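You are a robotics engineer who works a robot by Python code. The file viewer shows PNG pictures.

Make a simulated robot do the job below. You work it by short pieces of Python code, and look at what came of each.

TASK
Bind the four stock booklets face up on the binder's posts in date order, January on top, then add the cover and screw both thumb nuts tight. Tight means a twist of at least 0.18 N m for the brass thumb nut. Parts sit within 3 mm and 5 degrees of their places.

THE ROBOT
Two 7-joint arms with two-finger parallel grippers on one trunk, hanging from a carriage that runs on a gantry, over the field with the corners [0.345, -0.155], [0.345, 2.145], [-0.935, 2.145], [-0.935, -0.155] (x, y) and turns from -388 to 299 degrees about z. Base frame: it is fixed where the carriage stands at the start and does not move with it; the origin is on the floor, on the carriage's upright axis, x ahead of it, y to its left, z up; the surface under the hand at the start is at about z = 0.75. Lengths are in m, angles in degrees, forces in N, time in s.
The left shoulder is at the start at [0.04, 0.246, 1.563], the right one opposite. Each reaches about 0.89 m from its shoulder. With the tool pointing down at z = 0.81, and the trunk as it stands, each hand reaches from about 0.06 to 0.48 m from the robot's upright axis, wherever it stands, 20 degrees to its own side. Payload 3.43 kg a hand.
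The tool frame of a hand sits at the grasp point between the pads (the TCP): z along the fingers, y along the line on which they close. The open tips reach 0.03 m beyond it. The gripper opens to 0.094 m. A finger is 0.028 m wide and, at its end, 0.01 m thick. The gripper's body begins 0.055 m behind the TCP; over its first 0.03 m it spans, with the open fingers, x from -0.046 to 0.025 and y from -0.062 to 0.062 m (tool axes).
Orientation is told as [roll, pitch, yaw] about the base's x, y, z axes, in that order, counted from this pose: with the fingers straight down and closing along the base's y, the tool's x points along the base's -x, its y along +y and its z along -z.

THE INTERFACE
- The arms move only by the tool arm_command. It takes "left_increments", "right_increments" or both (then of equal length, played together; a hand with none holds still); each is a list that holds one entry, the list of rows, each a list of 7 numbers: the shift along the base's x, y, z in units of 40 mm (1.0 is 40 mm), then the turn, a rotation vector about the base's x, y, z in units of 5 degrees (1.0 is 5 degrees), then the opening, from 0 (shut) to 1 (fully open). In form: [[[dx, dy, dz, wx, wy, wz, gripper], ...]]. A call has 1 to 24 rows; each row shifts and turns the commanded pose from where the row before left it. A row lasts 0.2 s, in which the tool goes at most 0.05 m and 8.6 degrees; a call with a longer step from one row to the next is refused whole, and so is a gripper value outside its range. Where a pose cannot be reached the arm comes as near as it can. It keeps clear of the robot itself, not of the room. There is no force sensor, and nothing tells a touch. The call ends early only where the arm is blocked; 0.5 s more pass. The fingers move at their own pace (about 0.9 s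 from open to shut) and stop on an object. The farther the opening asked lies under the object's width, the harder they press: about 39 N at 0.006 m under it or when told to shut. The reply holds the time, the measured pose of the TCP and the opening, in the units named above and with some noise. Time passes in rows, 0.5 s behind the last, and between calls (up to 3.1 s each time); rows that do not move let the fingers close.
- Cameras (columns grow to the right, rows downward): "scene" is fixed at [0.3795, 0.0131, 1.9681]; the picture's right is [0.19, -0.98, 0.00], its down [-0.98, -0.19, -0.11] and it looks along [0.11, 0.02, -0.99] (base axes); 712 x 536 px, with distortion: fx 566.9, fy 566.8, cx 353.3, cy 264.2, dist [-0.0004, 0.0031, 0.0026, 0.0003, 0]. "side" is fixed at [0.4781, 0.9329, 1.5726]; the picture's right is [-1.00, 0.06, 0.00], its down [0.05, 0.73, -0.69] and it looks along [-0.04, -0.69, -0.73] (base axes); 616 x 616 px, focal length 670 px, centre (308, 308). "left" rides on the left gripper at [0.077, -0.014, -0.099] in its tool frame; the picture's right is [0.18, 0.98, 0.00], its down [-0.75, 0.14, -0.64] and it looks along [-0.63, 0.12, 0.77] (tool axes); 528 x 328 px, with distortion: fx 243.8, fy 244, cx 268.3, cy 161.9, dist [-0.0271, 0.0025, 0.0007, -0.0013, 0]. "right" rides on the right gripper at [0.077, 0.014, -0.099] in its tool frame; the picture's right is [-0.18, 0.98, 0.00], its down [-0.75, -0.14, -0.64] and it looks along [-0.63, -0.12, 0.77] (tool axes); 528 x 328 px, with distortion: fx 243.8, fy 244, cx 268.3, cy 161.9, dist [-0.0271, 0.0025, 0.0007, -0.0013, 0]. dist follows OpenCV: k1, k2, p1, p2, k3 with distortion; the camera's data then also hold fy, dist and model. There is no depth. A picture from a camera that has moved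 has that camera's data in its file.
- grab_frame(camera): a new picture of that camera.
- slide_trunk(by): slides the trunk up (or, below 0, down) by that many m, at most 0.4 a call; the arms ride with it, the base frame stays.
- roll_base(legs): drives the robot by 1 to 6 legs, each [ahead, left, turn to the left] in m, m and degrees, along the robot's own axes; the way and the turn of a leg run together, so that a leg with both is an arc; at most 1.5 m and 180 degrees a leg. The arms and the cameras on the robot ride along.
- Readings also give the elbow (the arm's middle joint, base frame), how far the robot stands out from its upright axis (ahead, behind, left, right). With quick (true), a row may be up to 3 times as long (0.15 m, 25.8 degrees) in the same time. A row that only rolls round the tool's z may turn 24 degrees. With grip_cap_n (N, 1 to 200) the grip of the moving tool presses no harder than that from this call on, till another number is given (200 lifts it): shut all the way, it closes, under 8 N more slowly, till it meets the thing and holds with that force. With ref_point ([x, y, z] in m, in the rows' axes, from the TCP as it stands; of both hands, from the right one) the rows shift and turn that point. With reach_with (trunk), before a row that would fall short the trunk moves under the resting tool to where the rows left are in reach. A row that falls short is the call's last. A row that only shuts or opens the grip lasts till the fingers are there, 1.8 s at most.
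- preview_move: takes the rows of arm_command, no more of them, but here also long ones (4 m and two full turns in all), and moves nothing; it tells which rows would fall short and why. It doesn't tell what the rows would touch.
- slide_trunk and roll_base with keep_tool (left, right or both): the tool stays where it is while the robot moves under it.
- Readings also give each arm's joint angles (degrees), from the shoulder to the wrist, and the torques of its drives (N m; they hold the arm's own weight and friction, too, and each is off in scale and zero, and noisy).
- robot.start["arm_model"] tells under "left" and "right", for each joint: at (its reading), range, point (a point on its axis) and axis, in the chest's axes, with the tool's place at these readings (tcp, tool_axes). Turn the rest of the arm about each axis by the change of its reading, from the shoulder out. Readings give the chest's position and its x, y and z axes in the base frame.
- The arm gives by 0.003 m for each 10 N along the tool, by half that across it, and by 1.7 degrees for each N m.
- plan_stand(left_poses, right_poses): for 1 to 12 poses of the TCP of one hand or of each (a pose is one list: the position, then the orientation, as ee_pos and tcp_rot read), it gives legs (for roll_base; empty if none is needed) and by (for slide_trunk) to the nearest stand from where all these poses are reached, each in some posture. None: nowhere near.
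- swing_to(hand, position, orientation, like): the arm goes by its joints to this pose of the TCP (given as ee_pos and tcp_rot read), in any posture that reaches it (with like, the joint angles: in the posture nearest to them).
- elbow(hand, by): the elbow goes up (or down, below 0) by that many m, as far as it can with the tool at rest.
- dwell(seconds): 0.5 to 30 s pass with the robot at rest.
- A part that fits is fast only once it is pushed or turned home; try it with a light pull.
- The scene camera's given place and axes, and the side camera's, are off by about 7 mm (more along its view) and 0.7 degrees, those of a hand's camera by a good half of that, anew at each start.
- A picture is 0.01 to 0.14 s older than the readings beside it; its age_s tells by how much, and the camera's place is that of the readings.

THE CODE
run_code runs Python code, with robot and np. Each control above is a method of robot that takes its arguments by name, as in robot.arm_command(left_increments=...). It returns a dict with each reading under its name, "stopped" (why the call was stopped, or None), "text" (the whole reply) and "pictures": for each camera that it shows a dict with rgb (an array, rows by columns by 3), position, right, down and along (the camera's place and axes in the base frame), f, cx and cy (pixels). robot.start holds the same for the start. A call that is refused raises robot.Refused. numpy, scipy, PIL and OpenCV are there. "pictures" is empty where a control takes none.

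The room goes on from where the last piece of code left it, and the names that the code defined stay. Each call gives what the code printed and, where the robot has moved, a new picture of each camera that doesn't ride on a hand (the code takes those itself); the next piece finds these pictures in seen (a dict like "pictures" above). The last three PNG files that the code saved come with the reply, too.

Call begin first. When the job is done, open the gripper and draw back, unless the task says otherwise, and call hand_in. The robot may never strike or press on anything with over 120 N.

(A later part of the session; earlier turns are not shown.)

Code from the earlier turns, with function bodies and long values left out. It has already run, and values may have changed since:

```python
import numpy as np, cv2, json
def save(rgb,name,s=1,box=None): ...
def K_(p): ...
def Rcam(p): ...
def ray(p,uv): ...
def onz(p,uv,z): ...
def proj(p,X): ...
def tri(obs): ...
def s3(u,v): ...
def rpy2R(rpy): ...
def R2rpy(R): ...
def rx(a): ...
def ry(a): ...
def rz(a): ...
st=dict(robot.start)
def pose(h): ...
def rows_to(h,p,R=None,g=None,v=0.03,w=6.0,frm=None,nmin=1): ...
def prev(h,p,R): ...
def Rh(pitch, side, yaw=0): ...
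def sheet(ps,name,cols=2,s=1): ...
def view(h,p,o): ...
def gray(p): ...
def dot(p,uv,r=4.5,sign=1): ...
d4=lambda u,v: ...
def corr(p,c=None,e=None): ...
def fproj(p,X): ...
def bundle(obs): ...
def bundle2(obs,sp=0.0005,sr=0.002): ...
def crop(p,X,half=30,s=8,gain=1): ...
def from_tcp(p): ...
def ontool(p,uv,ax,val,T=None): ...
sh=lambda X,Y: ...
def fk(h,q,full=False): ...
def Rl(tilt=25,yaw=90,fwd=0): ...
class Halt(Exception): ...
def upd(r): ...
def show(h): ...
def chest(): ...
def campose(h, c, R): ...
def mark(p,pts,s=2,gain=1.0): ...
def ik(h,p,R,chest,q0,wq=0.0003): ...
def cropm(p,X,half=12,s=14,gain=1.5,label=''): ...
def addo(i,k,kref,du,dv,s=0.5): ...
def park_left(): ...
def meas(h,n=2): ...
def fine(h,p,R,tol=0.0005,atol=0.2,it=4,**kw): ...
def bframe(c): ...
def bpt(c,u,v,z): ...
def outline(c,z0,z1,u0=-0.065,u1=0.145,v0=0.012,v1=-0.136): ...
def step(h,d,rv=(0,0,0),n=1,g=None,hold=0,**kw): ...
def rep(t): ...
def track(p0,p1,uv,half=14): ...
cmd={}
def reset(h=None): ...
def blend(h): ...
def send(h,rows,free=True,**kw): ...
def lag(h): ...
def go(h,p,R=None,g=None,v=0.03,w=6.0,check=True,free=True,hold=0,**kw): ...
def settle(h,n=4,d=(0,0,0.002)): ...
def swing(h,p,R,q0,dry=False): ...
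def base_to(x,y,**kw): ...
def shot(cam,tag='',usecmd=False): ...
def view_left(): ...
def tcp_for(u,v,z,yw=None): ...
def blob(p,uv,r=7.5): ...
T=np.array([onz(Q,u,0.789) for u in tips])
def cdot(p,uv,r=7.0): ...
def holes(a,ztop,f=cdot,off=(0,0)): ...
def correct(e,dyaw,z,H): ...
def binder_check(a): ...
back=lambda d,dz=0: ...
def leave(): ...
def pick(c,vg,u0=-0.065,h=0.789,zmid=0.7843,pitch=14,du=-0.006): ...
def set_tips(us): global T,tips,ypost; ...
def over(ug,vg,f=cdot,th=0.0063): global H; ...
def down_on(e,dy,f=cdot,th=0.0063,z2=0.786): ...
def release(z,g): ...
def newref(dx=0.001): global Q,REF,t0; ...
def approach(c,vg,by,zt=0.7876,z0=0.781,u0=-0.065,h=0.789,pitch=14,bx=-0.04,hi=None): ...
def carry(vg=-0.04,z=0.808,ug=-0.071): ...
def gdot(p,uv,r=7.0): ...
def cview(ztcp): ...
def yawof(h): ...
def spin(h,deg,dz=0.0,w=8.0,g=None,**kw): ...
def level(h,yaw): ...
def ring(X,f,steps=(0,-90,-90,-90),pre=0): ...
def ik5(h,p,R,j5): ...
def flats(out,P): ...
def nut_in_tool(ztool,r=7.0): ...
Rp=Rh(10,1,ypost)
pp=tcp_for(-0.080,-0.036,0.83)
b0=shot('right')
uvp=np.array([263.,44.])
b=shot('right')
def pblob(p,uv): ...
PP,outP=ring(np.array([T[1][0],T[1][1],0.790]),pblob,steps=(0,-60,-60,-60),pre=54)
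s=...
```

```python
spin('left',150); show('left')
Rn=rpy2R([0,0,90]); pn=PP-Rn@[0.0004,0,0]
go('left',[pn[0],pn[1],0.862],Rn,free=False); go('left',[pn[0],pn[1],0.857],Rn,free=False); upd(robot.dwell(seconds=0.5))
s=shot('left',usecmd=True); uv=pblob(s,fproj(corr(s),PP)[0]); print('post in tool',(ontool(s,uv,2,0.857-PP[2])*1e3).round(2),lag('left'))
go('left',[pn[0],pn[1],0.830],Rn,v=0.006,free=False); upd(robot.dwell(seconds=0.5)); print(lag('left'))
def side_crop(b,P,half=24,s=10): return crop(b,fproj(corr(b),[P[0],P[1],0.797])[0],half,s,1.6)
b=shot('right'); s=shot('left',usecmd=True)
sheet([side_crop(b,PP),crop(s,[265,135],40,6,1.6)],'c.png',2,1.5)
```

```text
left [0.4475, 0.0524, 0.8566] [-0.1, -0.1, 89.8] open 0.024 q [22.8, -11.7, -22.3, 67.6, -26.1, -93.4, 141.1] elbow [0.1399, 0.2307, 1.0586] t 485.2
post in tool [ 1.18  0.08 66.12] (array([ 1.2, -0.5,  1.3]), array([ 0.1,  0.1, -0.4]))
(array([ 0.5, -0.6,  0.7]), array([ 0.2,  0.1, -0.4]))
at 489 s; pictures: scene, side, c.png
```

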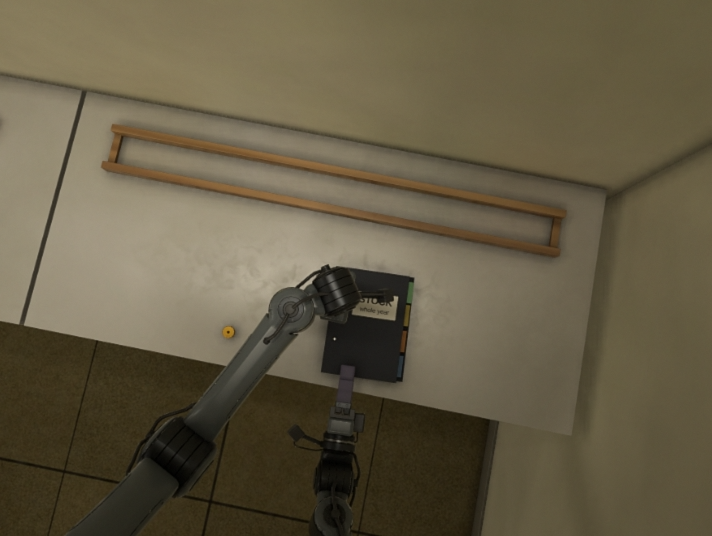

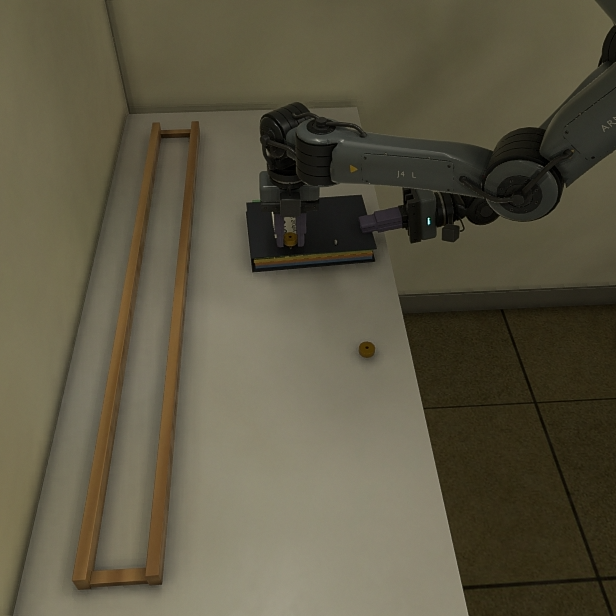

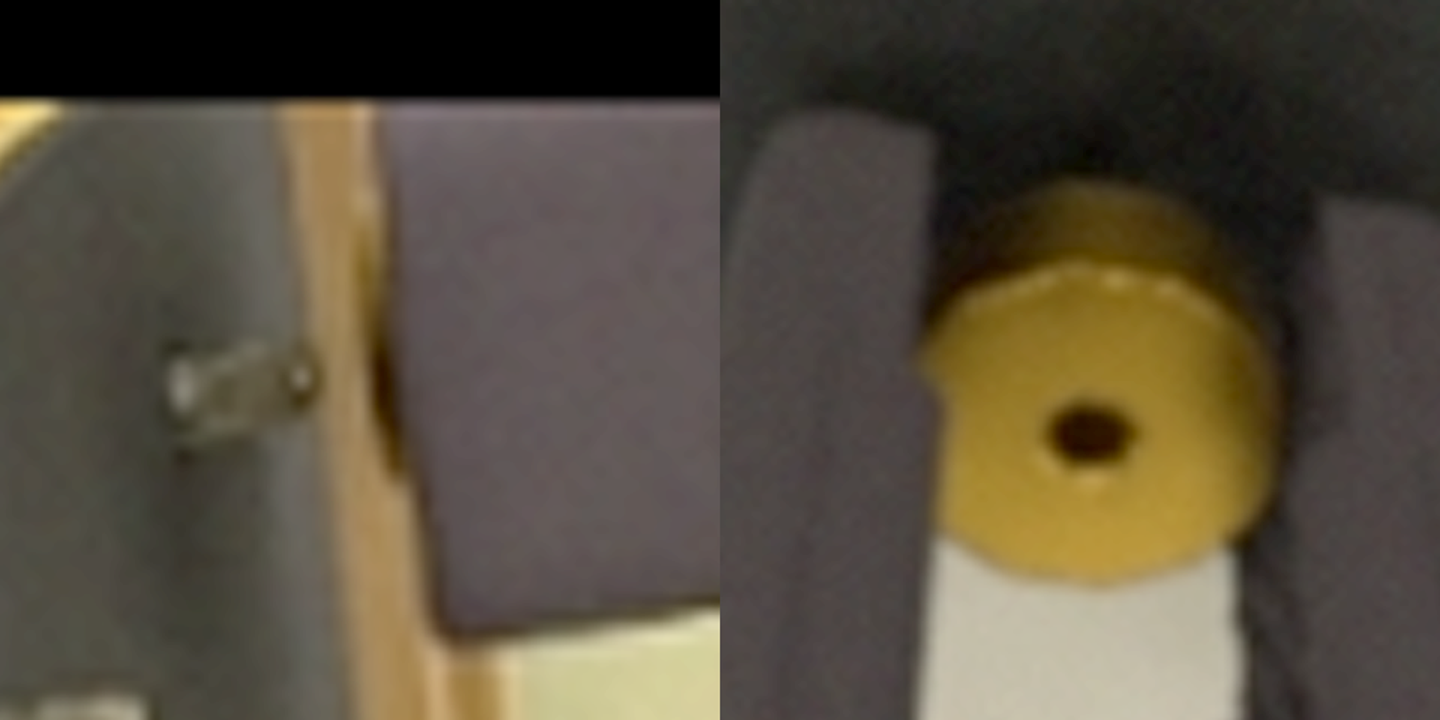

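```python
pn[1]-=0.0004
b0=b; c0=fproj(corr(b),[PP[0],PP[1],0.797])[0]; uvf=c0+(np.array([445,630])/15-24)
Jz=(fproj(corr(b),[PP[0]-0.022,PP[1]-0.012,0.803])[0]-fproj(corr(b),[PP[0]-0.022,PP[1]-0.012,0.802])[0]); print(uvf,Jz)
s0=s; ims=[]
for z in(0.8275,0.826,0.8245,0.823,0.8215):
    go('left',[pn[0],pn[1],z],Rn,v=0.002,free=False,check=False); upd(robot.dwell(seconds=0.5)); b=shot('right')
    e=track(b0,b,uvf+[1.5,-1.5],3)-(uvf+[1.5,-1.5]); print(z,'cmd dz',round((z-0.830)*1e3,1),'seen',round(e@Jz/(Jz@Jz),2),lag('left'),st['left_joint torques'])
    ims.append(side_crop(b,PP,24,7))
    if lag('left')[0][2]>3: break
X,s,uv=nut_in_tool(0.0172); ims.append(crop(s,[265,135],42,4,1.6))
sheet(ims,'c.png',3,1.5)
```

```text
[295.6033  34.7388] [ 1.1488 -0.1883]
0.8275 cmd dz -2.5 seen -3.37 (array([-0.5, -0.9,  0.3]), array([ 0.1,  0.1, -0.4])) [17.49, -7.51, -0.09, 9.77, 0.04, 0.02, 0.07]
0.826 cmd dz -4.0 seen -4.69 (array([-0.4, -0.8,  0.1]), array([ 0.1, -0. , -0.4])) [17.64, -7.44, -0.01, 9.71, 0.07, -0.03, 0.04]
0.8245 cmd dz -5.5 seen -18.31 (array([ 0.6, -0.8,  0.2]), array([ 0.1,  0.1, -0.4])) [17.6, -7.62, -0.12, 9.68, 0.09, 0.04, 0.05]
0.823 cmd dz -7.0 seen -8.8 (array([-0.2, -0.7, -1. ]), array([ 0.1, -0. , -0.4])) [17.72, -7.23, 0.24, 9.59, 0.04, 0.06, 0.07]
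0.8215 cmd dz -8.5 seen -8.9 (array([0.5, 0.1, 0.7]), array([ 0.1,  0.1, -0.4])) [17.77, -7.12, 0.08, 9.63, 0.08, 0.0, 0.08]
nut in tool mm [ 0.37  0.11 17.2 ] [266.03 143.16]
at 494 s; pictures: scene, side, c.png
```

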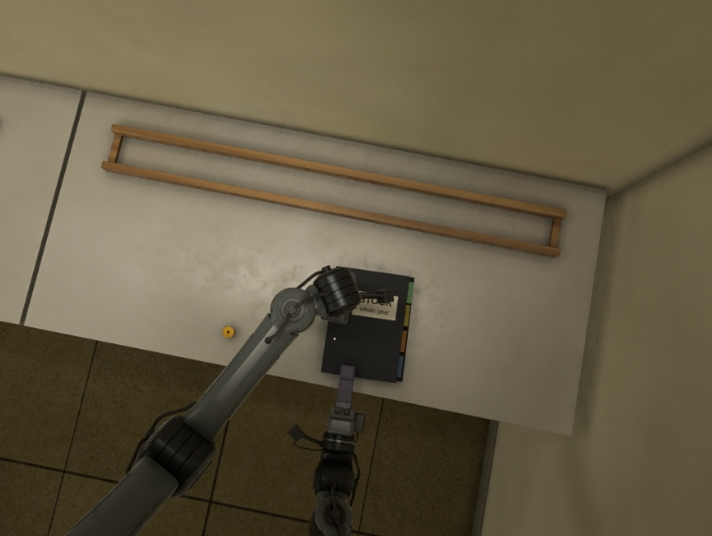

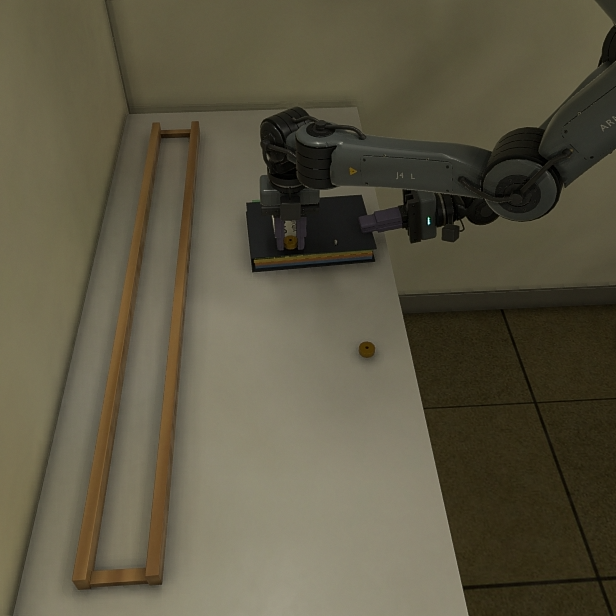

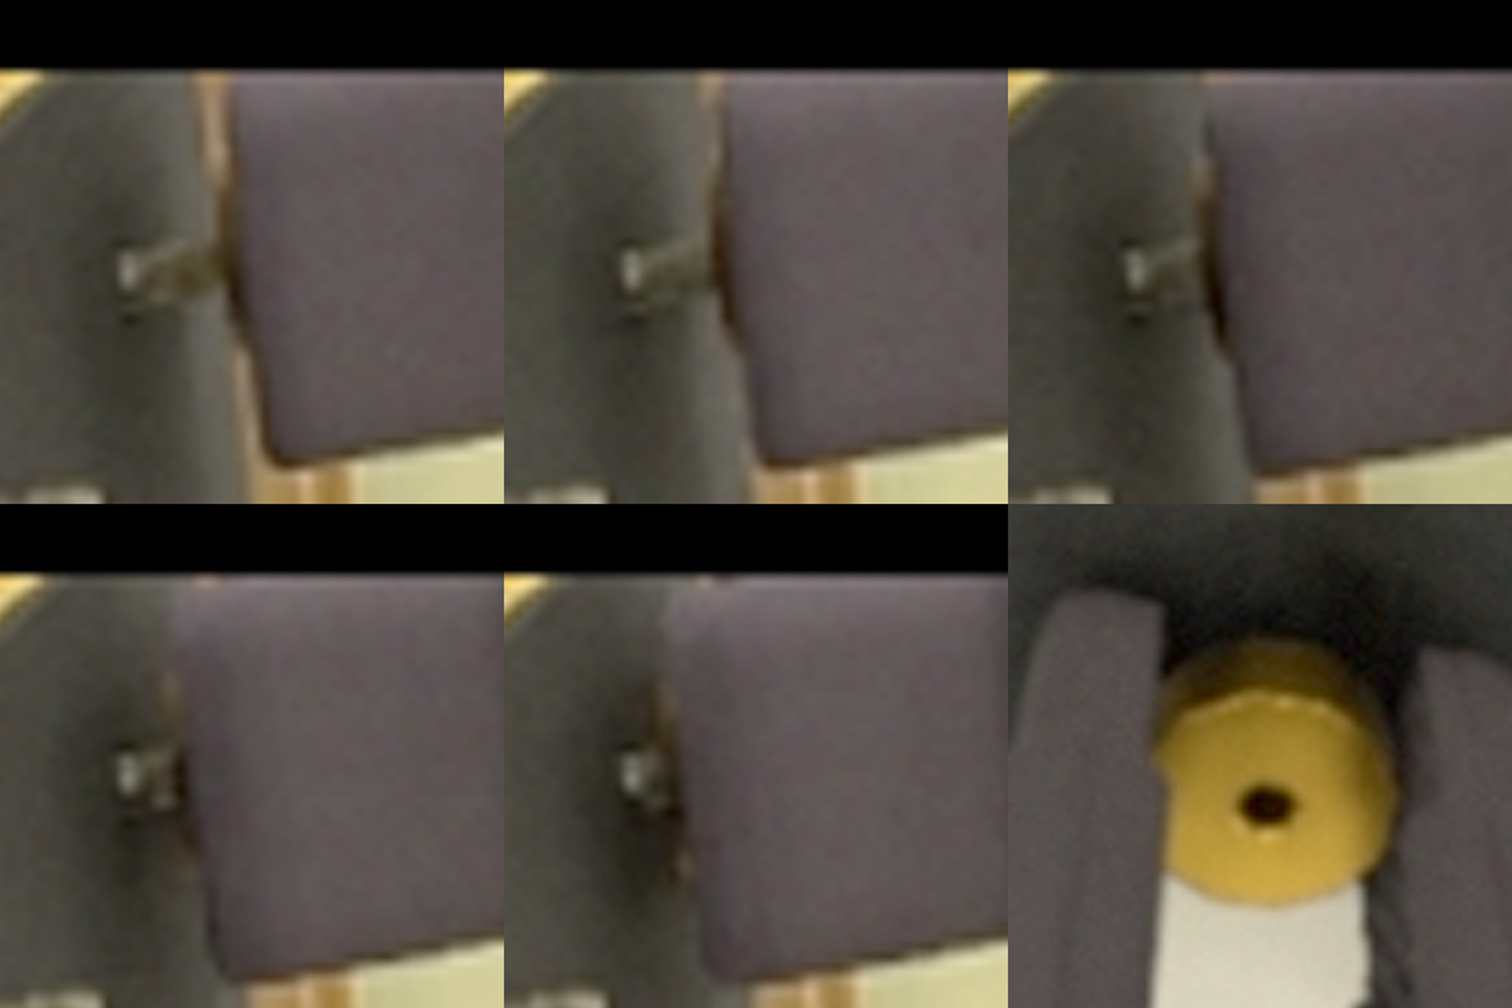

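```python
b0=shot('right'); save(mark(b0,[],2,1.3),'r.png')
Xf=cmd['left'][0]+cmd['left'][1]@[0.025,0.047,-0.057]; uvf=fproj(corr(b0),Xf)[0]; Jz=fproj(corr(b0),Xf+[0,0,0.001])[0]-uvf; print(uvf,Jz)
ims=[]
for z in(0.8205,0.8195,0.8185,0.8175):
    go('left',[pn[0],pn[1],z],Rn,v=0.002,free=False,check=False); upd(robot.dwell(seconds=0.5)); b=shot('right')
    e=track(b0,b,uvf,10)-uvf; seen_=e@Jz/(Jz@Jz); print(z,'cmd dz',round((z-0.8215)*1e3,1),'seen',round(seen_,2),lag('left'),st['left_joint torques'])
    ims.append(side_crop(b,PP,24,7))
    if seen_-(z-0.8215)*1e3>1.2: break
sheet(ims,'c.png',4,1.2)
```

```text
[396.2563  43.801 ] [ 1.4457 -0.1921]
0.8205 cmd dz -1.0 seen -0.98 (array([-0.2,  0.1,  0.6]), array([-0. , -0.1, -0.3])) [17.57, -8.12, 0.32, 9.8, -0.09, -0.21, 0.02]
0.8195 cmd dz -2.0 seen -1.07 (array([-0.1,  0.1,  1.6]), array([-0. , -0.1, -0.4])) [16.91, -7.41, 0.21, 8.96, 0.1, 0.29, 0.04]
0.8185 cmd dz -3.0 seen -1.09 (array([-0. ,  0.1,  2.6]), array([-0. , -0.1, -0.4])) [16.32, -6.96, 0.19, 8.21, 0.14, 0.51, 0.01]
at 497 s; pictures: scene, side, r.png, c.png
```

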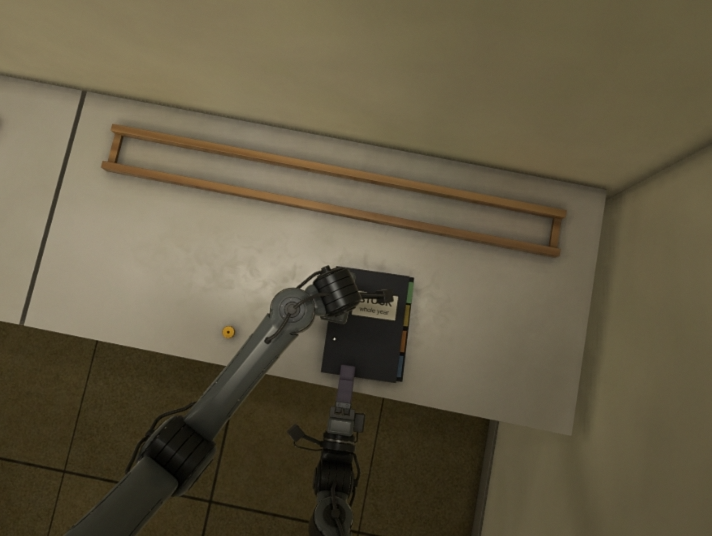

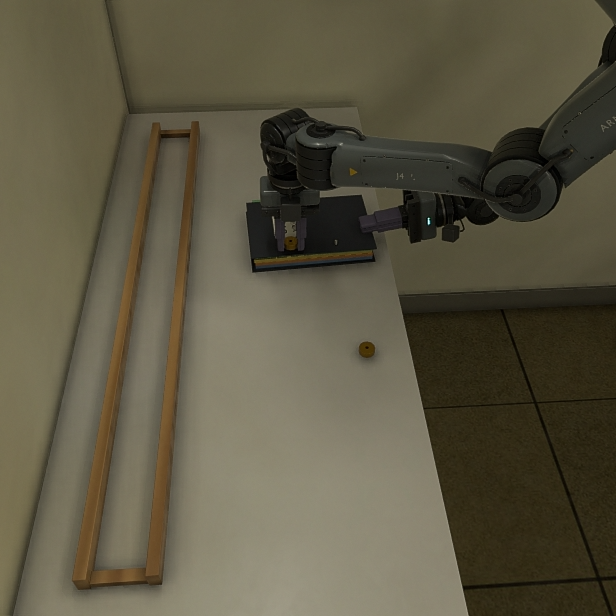

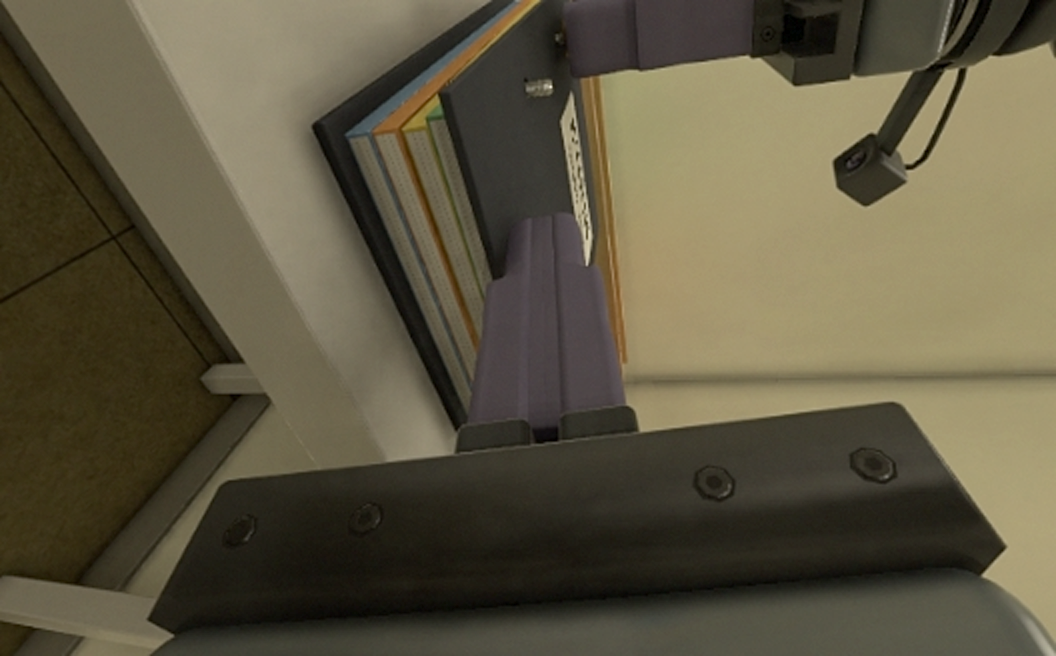

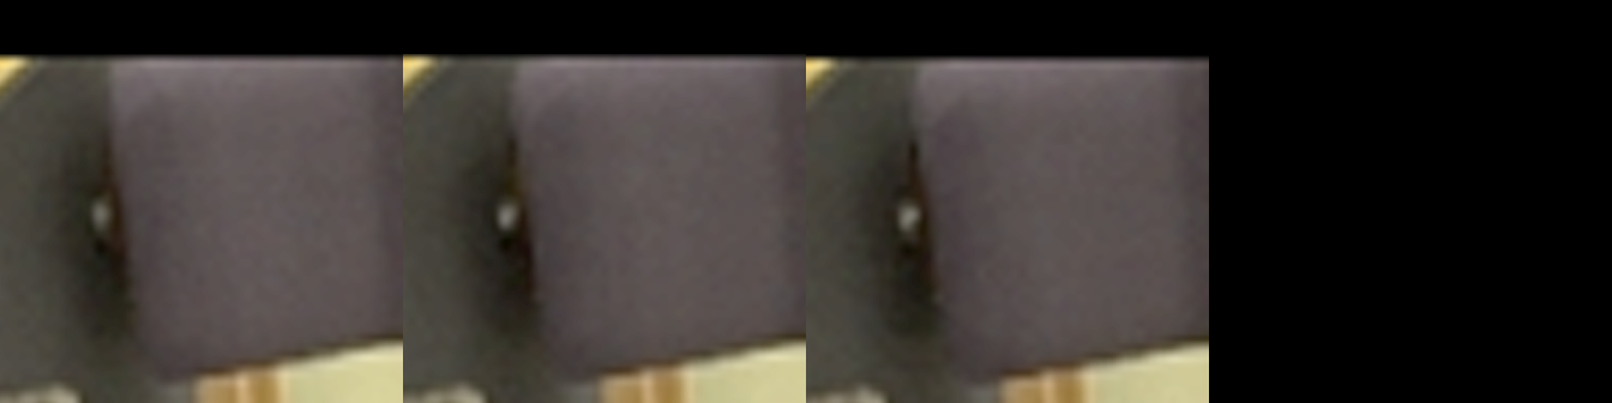

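```python
turned=0
def twist(steps,dz=0.0,lim=0.30,w=6):
    global turned
    ims=[]
    for d in steps:
        spin('left',-d,dz=dz*d/360,w=w); turned+=d; t1=st['left_joint torques']; upd(robot.dwell(seconds=0.5)); t=st['left_joint torques']
        q=st['left_joint angles']
        print(turned,'yaw',round(yawof('left')),'z',st['left_ee_pos'][2],'lag',*lag('left'),'T7',t1[6],t[6],'T4,5,6',t[3:6],'q5,7',q[4],q[6],'op',st['left_opening'])
        if abs((t[6]+t1[6])/2-0.05)>lim: print('torque limit'); break
    return ims
twist([30]*6)
b=shot('right'); X,s,uv=nut_in_tool(0.0172)
sheet([side_crop(b,PP,24,10),crop(s,[265,135],40,6,1.6)],'c.png',2,1.5)
```

```text
30 yaw 60 z 0.821 lag [0.1 0.1 2.5] [-0.   0.  -0.1] T7 0.06 0.02 T4,5,6 [7.92, 0.04, 0.33] q5,7 -43.6 129.8 op 0.0235
60 yaw 30 z 0.821 lag [ 0.3 -0.   2.5] [ 0. -0.  0.] T7 0.03 0.05 T4,5,6 [7.67, 0.17, 0.32] q5,7 -54.7 112.1 op 0.0235
90 yaw 0 z 0.8209 lag [ 0.3 -0.2  2.4] [ 0.   0.  -0.1] T7 0.04 0.02 T4,5,6 [7.52, 0.19, 0.31] q5,7 -64.0 94.8 op 0.0235
120 yaw -30 z 0.8206 lag [ 0.8 -0.   2.1] [ 0.   0.  -0.2] T7 0.03 0.02 T4,5,6 [6.9, 0.25, 0.17] q5,7 -68.7 73.4 op 0.0235
150 yaw -60 z 0.8205 lag [ 0.8 -0.1  2. ] [-0.1  0.  -0.1] T7 -0.01 0.04 T4,5,6 [6.69, 0.67, 0.1] q5,7 -70.9 50.0 op 0.0235
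180 yaw -90 z 0.8205 lag [ 0.9 -0.2  2. ] [ 0.1 -0.1 -0. ] T7 0.01 0.02 T4,5,6 [5.7, 0.61, 0.06] q5,7 -72.0 25.4 op 0.0235
nut in tool mm [ 0.55 -0.08 17.2 ] [265.77 142.86]
at 508 s; pictures: scene, side, c.png
```

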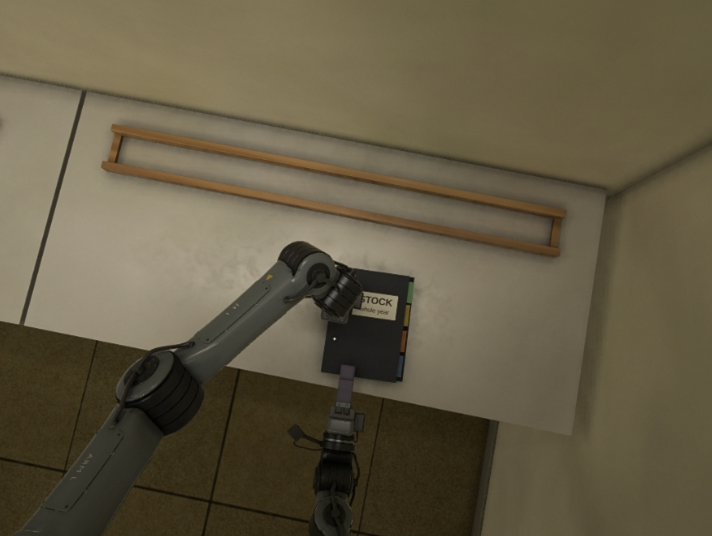

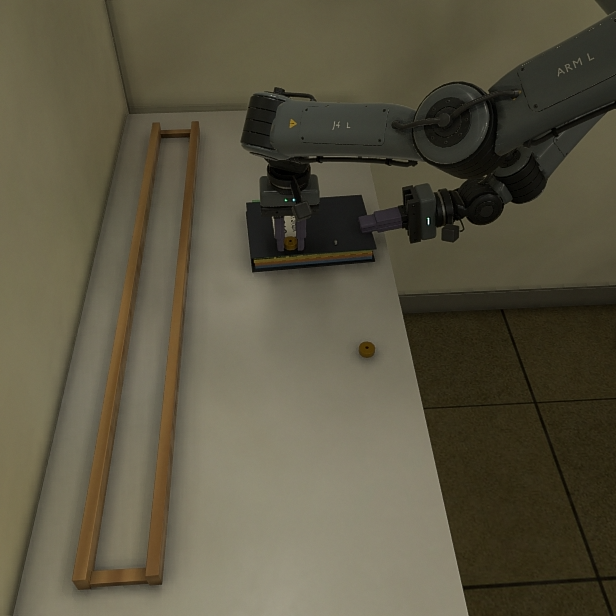

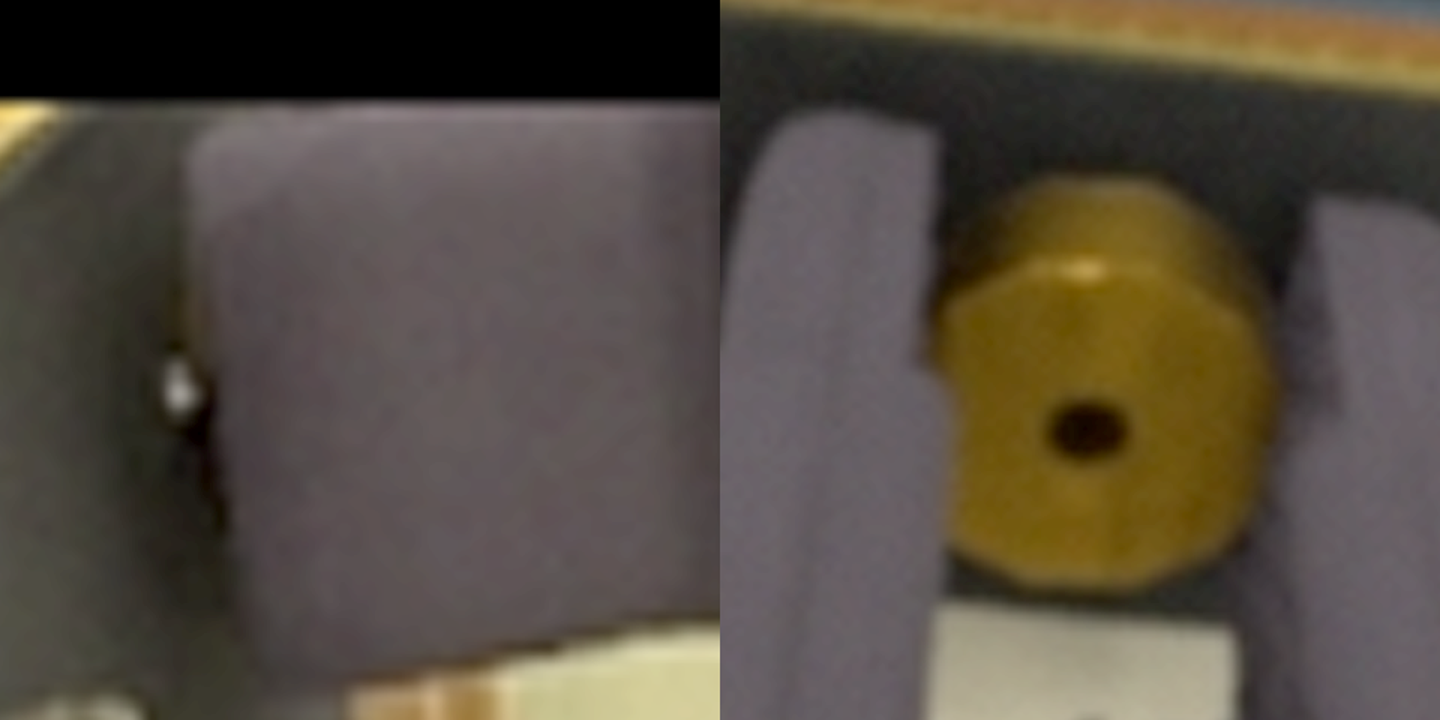

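```python
twist([30]*6,dz=-0.0008); show('left')
b=shot('right'); X,s,uv=nut_in_tool(0.0172)
sheet([side_crop(b,PP,24,10),crop(s,[265,135],40,6,1.6)],'c.png',2,1.5)
```

```text
210 yaw -120 z 0.8204 lag [ 0.8 -0.2  2. ] [-0.1 -0.  -0.2] T7 -0.01 0.03 T4,5,6 [4.24, 0.33, -0.26] q5,7 -72.3 0.0 op 0.0235
240 yaw -150 z 0.8203 lag [ 0.8 -0.1  1.9] [-0.1 -0.   0. ] T7 0.03 0.01 T4,5,6 [4.4, 0.3, 0.01] q5,7 -71.9 -25.6 op 0.0235
270 yaw 180 z 0.8203 lag [ 0.8 -0.1  2. ] [-0.1  0.  -0.2] T7 0.0 0.05 T4,5,6 [3.74, 0.37, 0.06] q5,7 -71.0 -51.4 op 0.0235
300 yaw 150 z 0.8202 lag [ 0.8 -0.   2. ] [ 0.1  0.1 -0.3] T7 -0.02 0.08 T4,5,6 [3.08, 0.13, 0.16] q5,7 -69.7 -77.1 op 0.0235
330 yaw 120 z 0.8202 lag [ 0.9 -0.   2. ] [-0.  -0.  -0.5] T7 0.03 0.01 T4,5,6 [1.97, 0.51, -0.01] q5,7 -67.7 -102.7 op 0.0235
360 yaw 90 z 0.8201 lag [0.9 0.1 2. ] [-0.   0.  -0.2] T7 0.02 0.09 T4,5,6 [1.03, -0.47, 0.09] q5,7 -65.0 -127.5 op 0.0235
left [0.4487, 0.0527, 0.8201] [0.0, 0.0, 89.8] open 0.0235 q [66.5, -4.6, -104.5, 46.8, -65.0, -8.8, -127.5] elbow [0.2912, 0.257, 1.2092] t 518.5
nut in tool mm [ 0.66  0.07 17.2 ] [266.06 142.74]
at 519 s; pictures: scene, side, c.png
```

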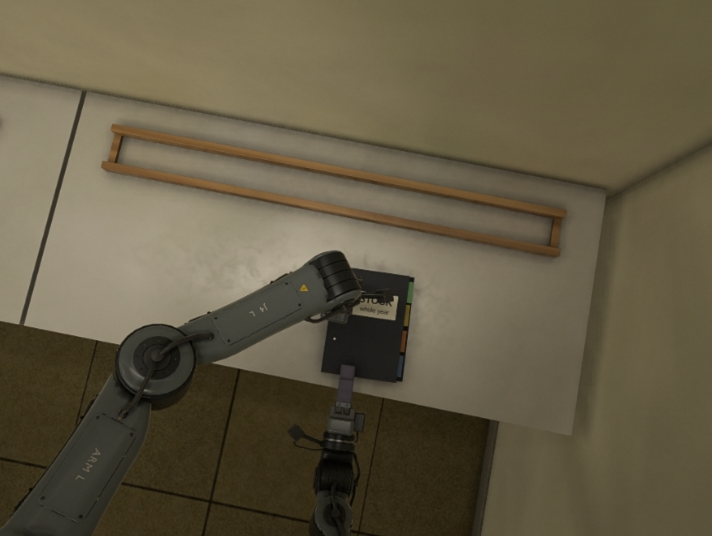

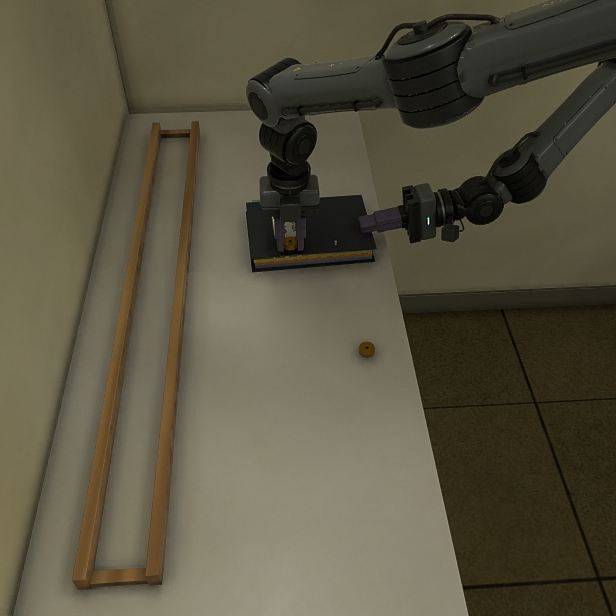

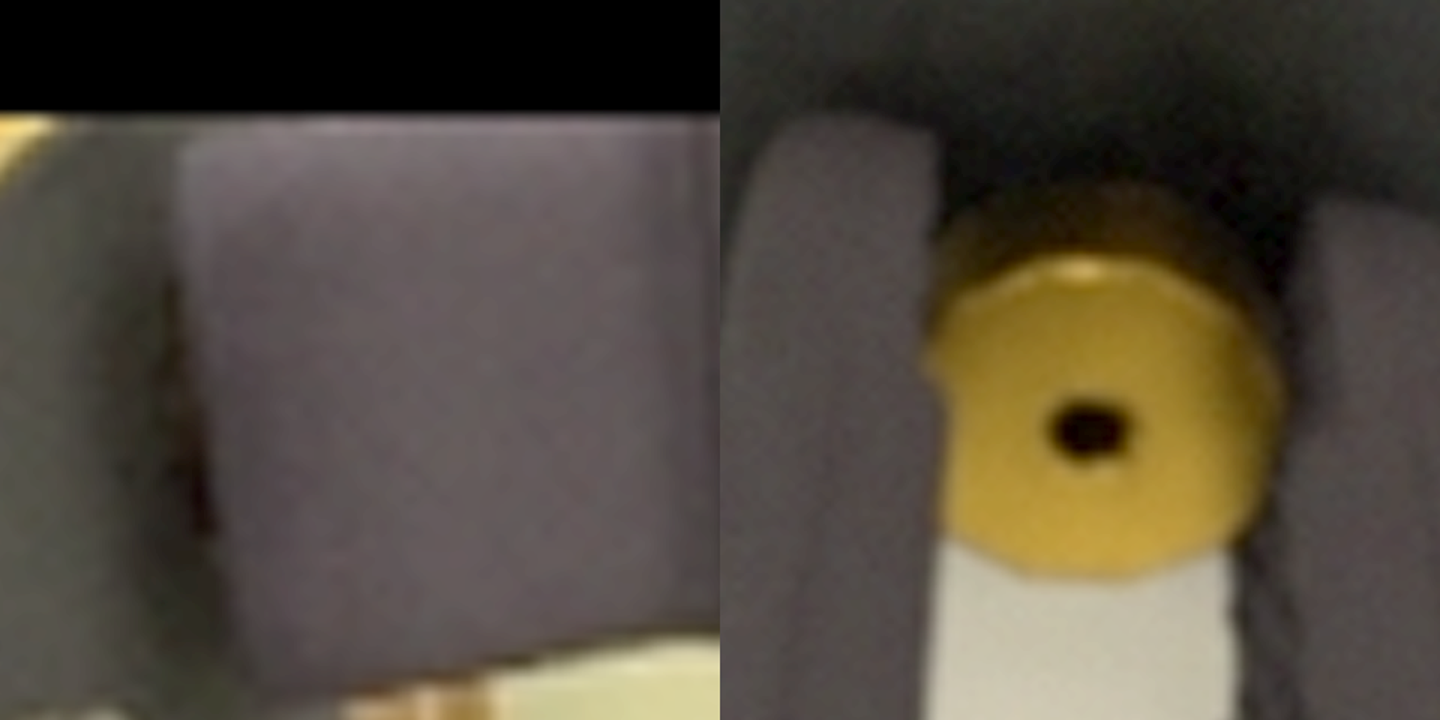

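```python
def setz(z): p,R=cmd['left']; go('left',[p[0],p[1],z],R,v=0.002,free=False,check=False); upd(robot.dwell(seconds=0.5))
setz(0.8215); print('pull',st['left_ee_pos'],lag('left'),st['left_joint torques'])
setz(0.8195); print('neutral',st['left_ee_pos'],lag('left'),st['left_joint torques'])
def rewind(deg):
    step('left',(0,0,0),g=0.45,hold=2); spin('left',deg/4); b=shot('right'); spin('left',deg*3/4); show('left'); return b
b=rewind(360); print(lag('left'))
X,s,uv=nut_in_tool(0.0172)
sheet([side_crop(b,PP,24,10),crop(s,[265,135],40,6,1.6)],'c.png',2,1.5)
```

```text
pull [0.4483, 0.053, 0.8201] (array([ 0.5,  0.4, -1.4]), array([-0.1, -0.1,  0. ])) [24.98, -3.88, 6.15, 1.27, -0.23, 0.16, 0.02]
neutral [0.4483, 0.053, 0.8201] (array([0.5, 0.4, 0.6]), array([-0.1, -0.1, -0.1])) [23.23, -3.05, 5.5, 1.21, 0.32, -0.11, 0.05]
left [0.4469, 0.0506, 0.8191] [0.2, 0.0, 89.8] open 0.0425 q [24.7, -10.3, -24.5, 60.2, -28.1, -86.6, 144.4] elbow [0.1527, 0.2389, 1.0624] t 532.4
(array([-0.9, -2. , -0.4]), array([ 0. ,  0.2, -0.2]))
nut in tool mm [ 0.06 -0.65 17.2 ] [264.64 143.39]
at 532 s; pictures: scene, side, c.png
```

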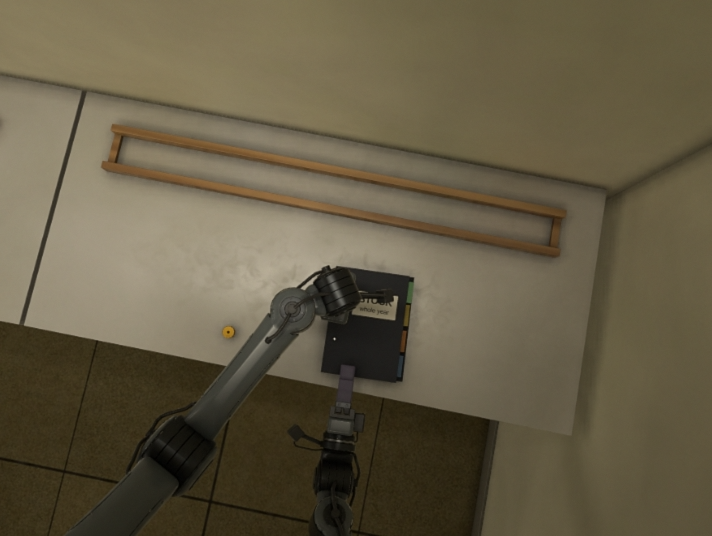

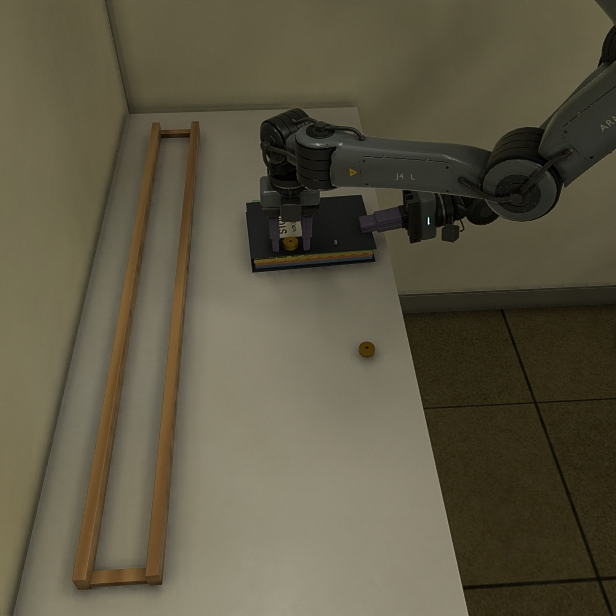

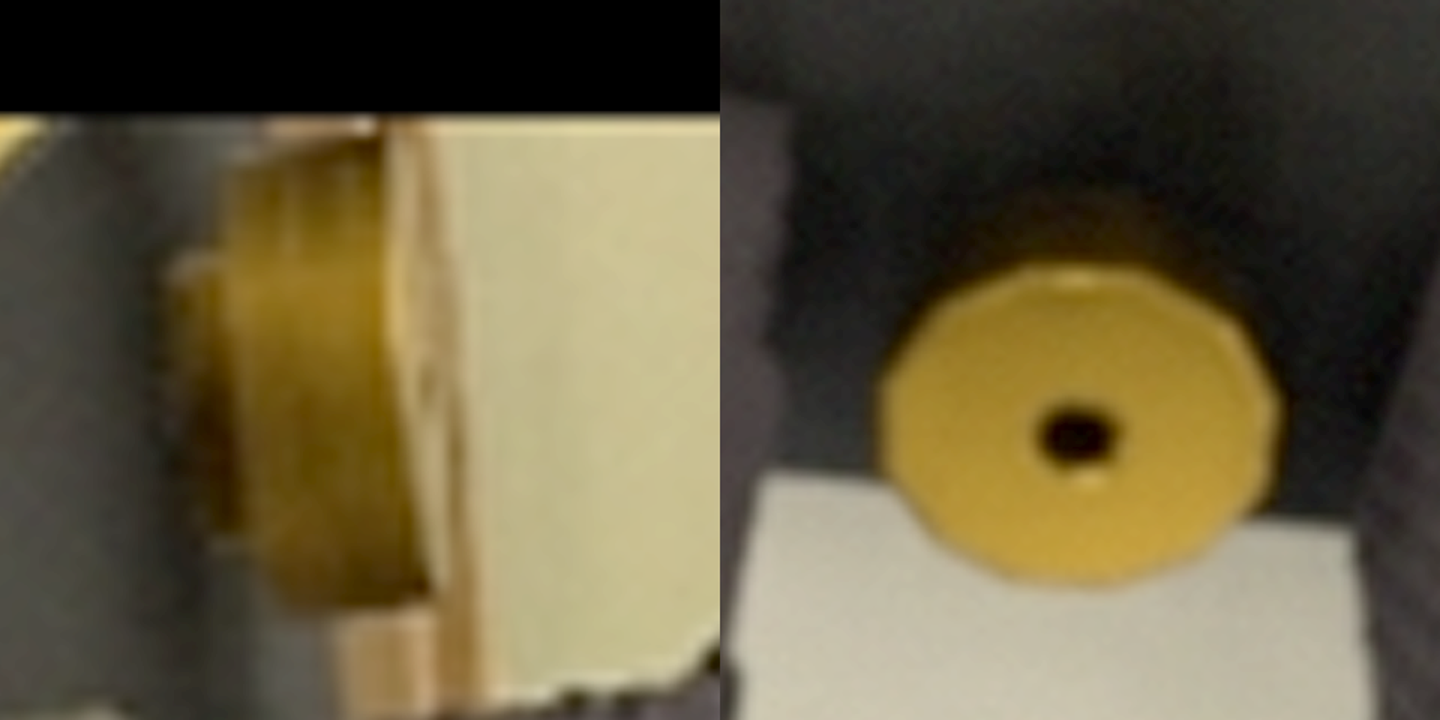

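```python
def twist(steps,dz=0.0,lim=0.15,w=6,quiet=True):
    global turned
    log=[]
    for d in steps:
        spin('left',-d,dz=dz*d/360,w=w); turned+=d; t1=st['left_joint torques'][6]; upd(robot.dwell(seconds=0.5)); t=st['left_joint torques'][6]
        log.append((turned,t1,t,st['left_ee_pos'][2],st['left_opening'],float(lag('left')[1][2])))
        if abs((t+t1)/2-0.03)>lim: print('torque rose'); break
    for l in(log if not quiet else log[::3][:-1]+log[-3:]): print('turned %d T7 %.2f %.2f z %.4f open %.4f yawlag %.1f'%l)
    print(st['left_joint angles'],lag('left'))
    return abs((t+t1)/2-0.03)>lim
def regrip(cap=20,ztool=0.0172,press=0.0008):
    X,s,uv=nut_in_tool(ztool); p,R=cmd['left']; d=R@[np.clip(X[0]-0.0002,-0.0007,0.0007)*0.5,X[1],0]
    go('left',p+d+[0,0,0.002],R,free=False,check=False); go('left',p+d,R,free=False,check=False)
    step('left',(0,0,0),g=0.0,hold=3,grip_cap_n=cap); print('grip',st['left_opening'],lag('left'),st['left_joint torques'])
regrip()
tight=twist([15]*24,dz=-0.001)
```

```text
nut in tool mm [ 0.05 -0.63 17.2 ] [264.66 143.41]
grip 0.0236 (array([-1. , -0.9, -0.3]), array([ 0. ,  0.2, -0.4])) [18.44, -7.32, -0.39, 9.82, 0.13, 0.17, 0.1]
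turned 375 T7 -0.02 0.10 z 0.8192 open 0.0236 yawlag -0.4
turned 420 T7 0.00 0.07 z 0.8191 open 0.0236 yawlag -0.1
turned 465 T7 0.04 0.08 z 0.8190 open 0.0236 yawlag -0.3
turned 510 T7 0.02 0.08 z 0.8189 open 0.0236 yawlag -0.2
turned 555 T7 0.04 0.08 z 0.8188 open 0.0236 yawlag 0.0
turned 600 T7 0.03 0.09 z 0.8187 open 0.0236 yawlag -0.2
turned 645 T7 0.00 0.06 z 0.8186 open 0.0236 yawlag -0.2
turned 690 T7 0.02 0.14 z 0.8192 open 0.0236 yawlag -0.1
turned 705 T7 0.01 0.06 z 0.8191 open 0.0236 yawlag -0.4
turned 720 T7 0.03 0.10 z 0.8191 open 0.0236 yawlag -0.3
[66.6, -4.9, -104.9, 46.2, -64.8, -8.1, -127.8] (array([-1.1, -0. ,  0.6]), array([-0.1,  0.1, -0.3]))
at 570 s; pictures: scene, side
```

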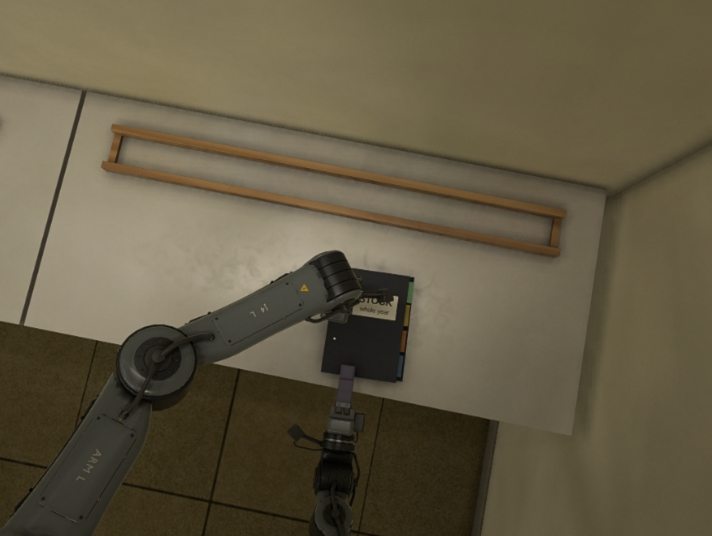

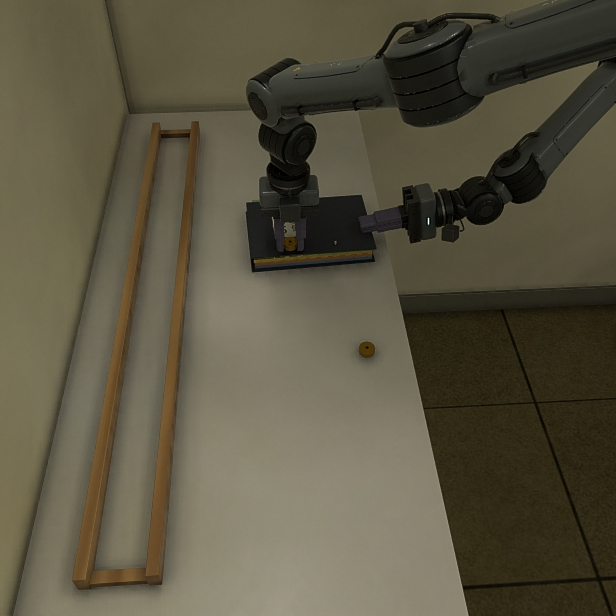

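```python
b=rewind(360); ims=[side_crop(b,PP,24,10)]
regrip()
tight=twist([15]*24,dz=-0.0008)
sheet(ims,'c.png',1,1.5)
```

```text
left [0.4492, 0.0522, 0.8204] [0.3, 0.2, 89.7] open 0.0422 q [25.2, -10.3, -24.1, 59.5, -30.3, -86.3, 146.3] elbow [0.1554, 0.242, 1.0612] t 581.5
nut in tool mm [ 1.35 -0.39 17.2 ] [265.48 141.65]
grip 0.0232 (array([0.8, 0.8, 1.4]), array([-0.2,  0.2, -0.4])) [17.3, -6.89, 0.56, 8.82, 0.07, 0.33, 0.0]
turned 735 T7 0.05 0.04 z 0.8199 open 0.0232 yawlag -0.3
turned 780 T7 0.02 0.01 z 0.8198 open 0.0232 yawlag -0.0
turned 825 T7 0.01 0.01 z 0.8193 open 0.0232 yawlag -0.2
turned 870 T7 0.04 0.01 z 0.8192 open 0.0232 yawlag -0.3
turned 915 T7 -0.03 0.01 z 0.8191 open 0.0232 yawlag -0.2
turned 960 T7 0.00 0.09 z 0.8191 open 0.0232 yawlag -0.3
turned 1005 T7 0.06 0.07 z 0.8190 open 0.0232 yawlag -0.3
turned 1050 T7 -0.01 0.04 z 0.8189 open 0.0232 yawlag -0.3
turned 1065 T7 -0.01 0.06 z 0.8199 open 0.0232 yawlag -0.2
turned 1080 T7 -0.01 0.09 z 0.8199 open 0.0232 yawlag -0.3
[66.7, -5.0, -105.1, 46.2, -64.8, -8.1, -127.7] (array([0.3, 0.7, 2.2]), array([ 0. ,  0.2, -0.3]))
at 619 s; pictures: scene, side, c.png
```

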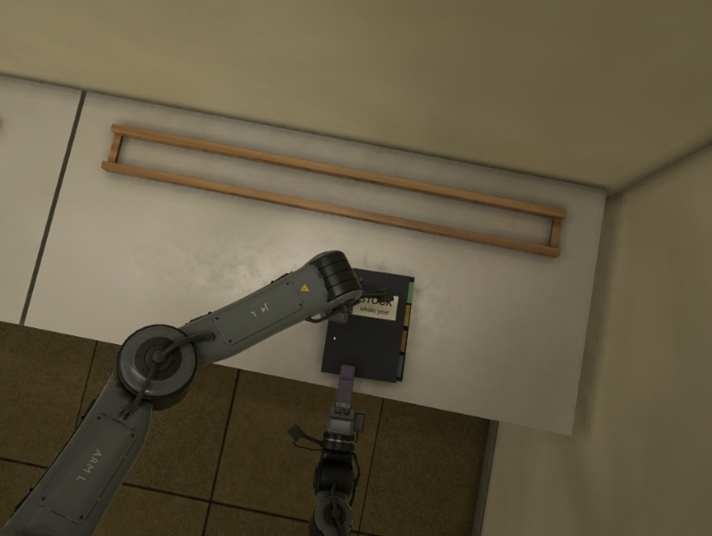

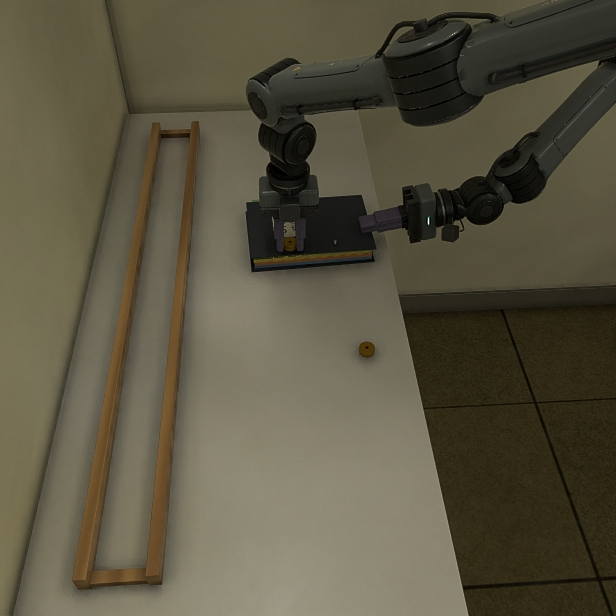

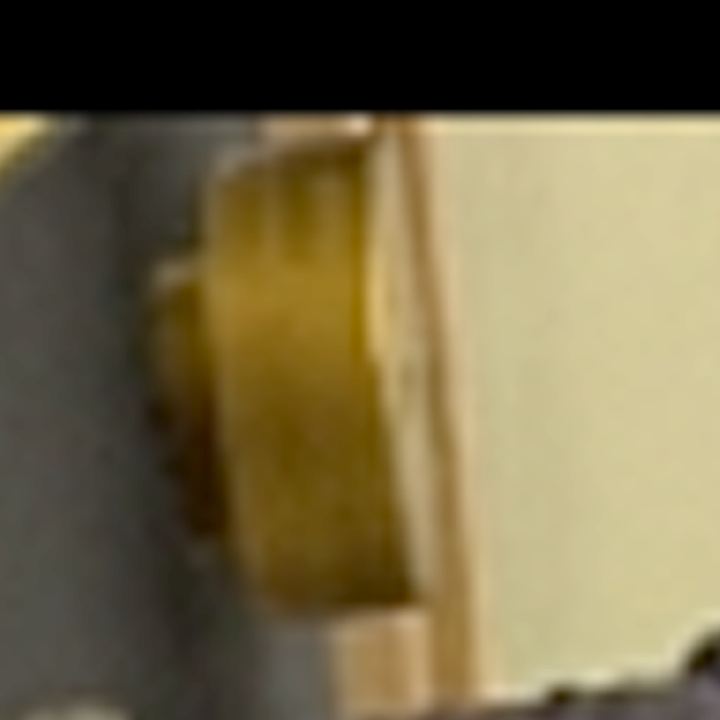

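```python
b=rewind(360); ims=[side_crop(b,PP,24,10)]; print(lag('left'),cmd['left'][0],st['right_joint torques'])
regrip()
tight=twist([15]*24,dz=-0.0008)
sheet(ims,'c.png',1,1.5)
```

```text
left [0.4485, 0.053, 0.8211] [0.1, 0.1, 89.8] open 0.0423 q [25.2, -10.2, -24.3, 59.7, -31.1, -86.3, 147.3] elbow [0.1529, 0.2418, 1.0627] t 631.0
(array([-0.3,  0.6,  3.4]), array([-0.1,  0.1, -0.2])) [0.4488 0.0524 0.8177] [-3.02, -6.0, -1.7, 3.85, 0.19, -0.67, 0.04]
nut in tool mm [ 1.91 -1.22 17.2 ] [264.22 140.63]
grip 0.0235 (array([-0.4, -1.7,  2.3]), array([-0.2,  0. , -0.2])) [18.48, -5.54, 0.29, 9.43, 0.27, -0.33, 0.16]
torque rose
turned 1095 T7 0.05 0.01 z 0.8199 open 0.0235 yawlag -0.2
turned 1140 T7 0.01 0.04 z 0.8198 open 0.0235 yawlag -0.4
turned 1185 T7 0.03 0.03 z 0.8198 open 0.0229 yawlag -0.2
turned 1230 T7 -0.04 -0.01 z 0.8187 open 0.0237 yawlag -0.4
turned 1275 T7 -0.06 0.02 z 0.8187 open 0.0237 yawlag -0.2
turned 1320 T7 -0.10 0.02 z 0.8186 open 0.0237 yawlag -0.0
turned 1365 T7 -0.11 -0.02 z 0.8186 open 0.0236 yawlag -0.1
turned 1410 T7 -0.16 -0.04 z 0.8178 open 0.0236 yawlag -0.0
turned 1425 T7 -0.16 -0.08 z 0.8191 open 0.0236 yawlag -0.3
turned 1440 T7 -0.17 -0.07 z 0.8191 open 0.0236 yawlag 0.1
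[66.7, -5.4, -105.4, 45.4, -64.7, -7.4, -127.5] (array([-1. , -0.7,  2.2]), array([-0.1,  0.2,  0.1]))
at 669 s; pictures: scene, side, c.png
```

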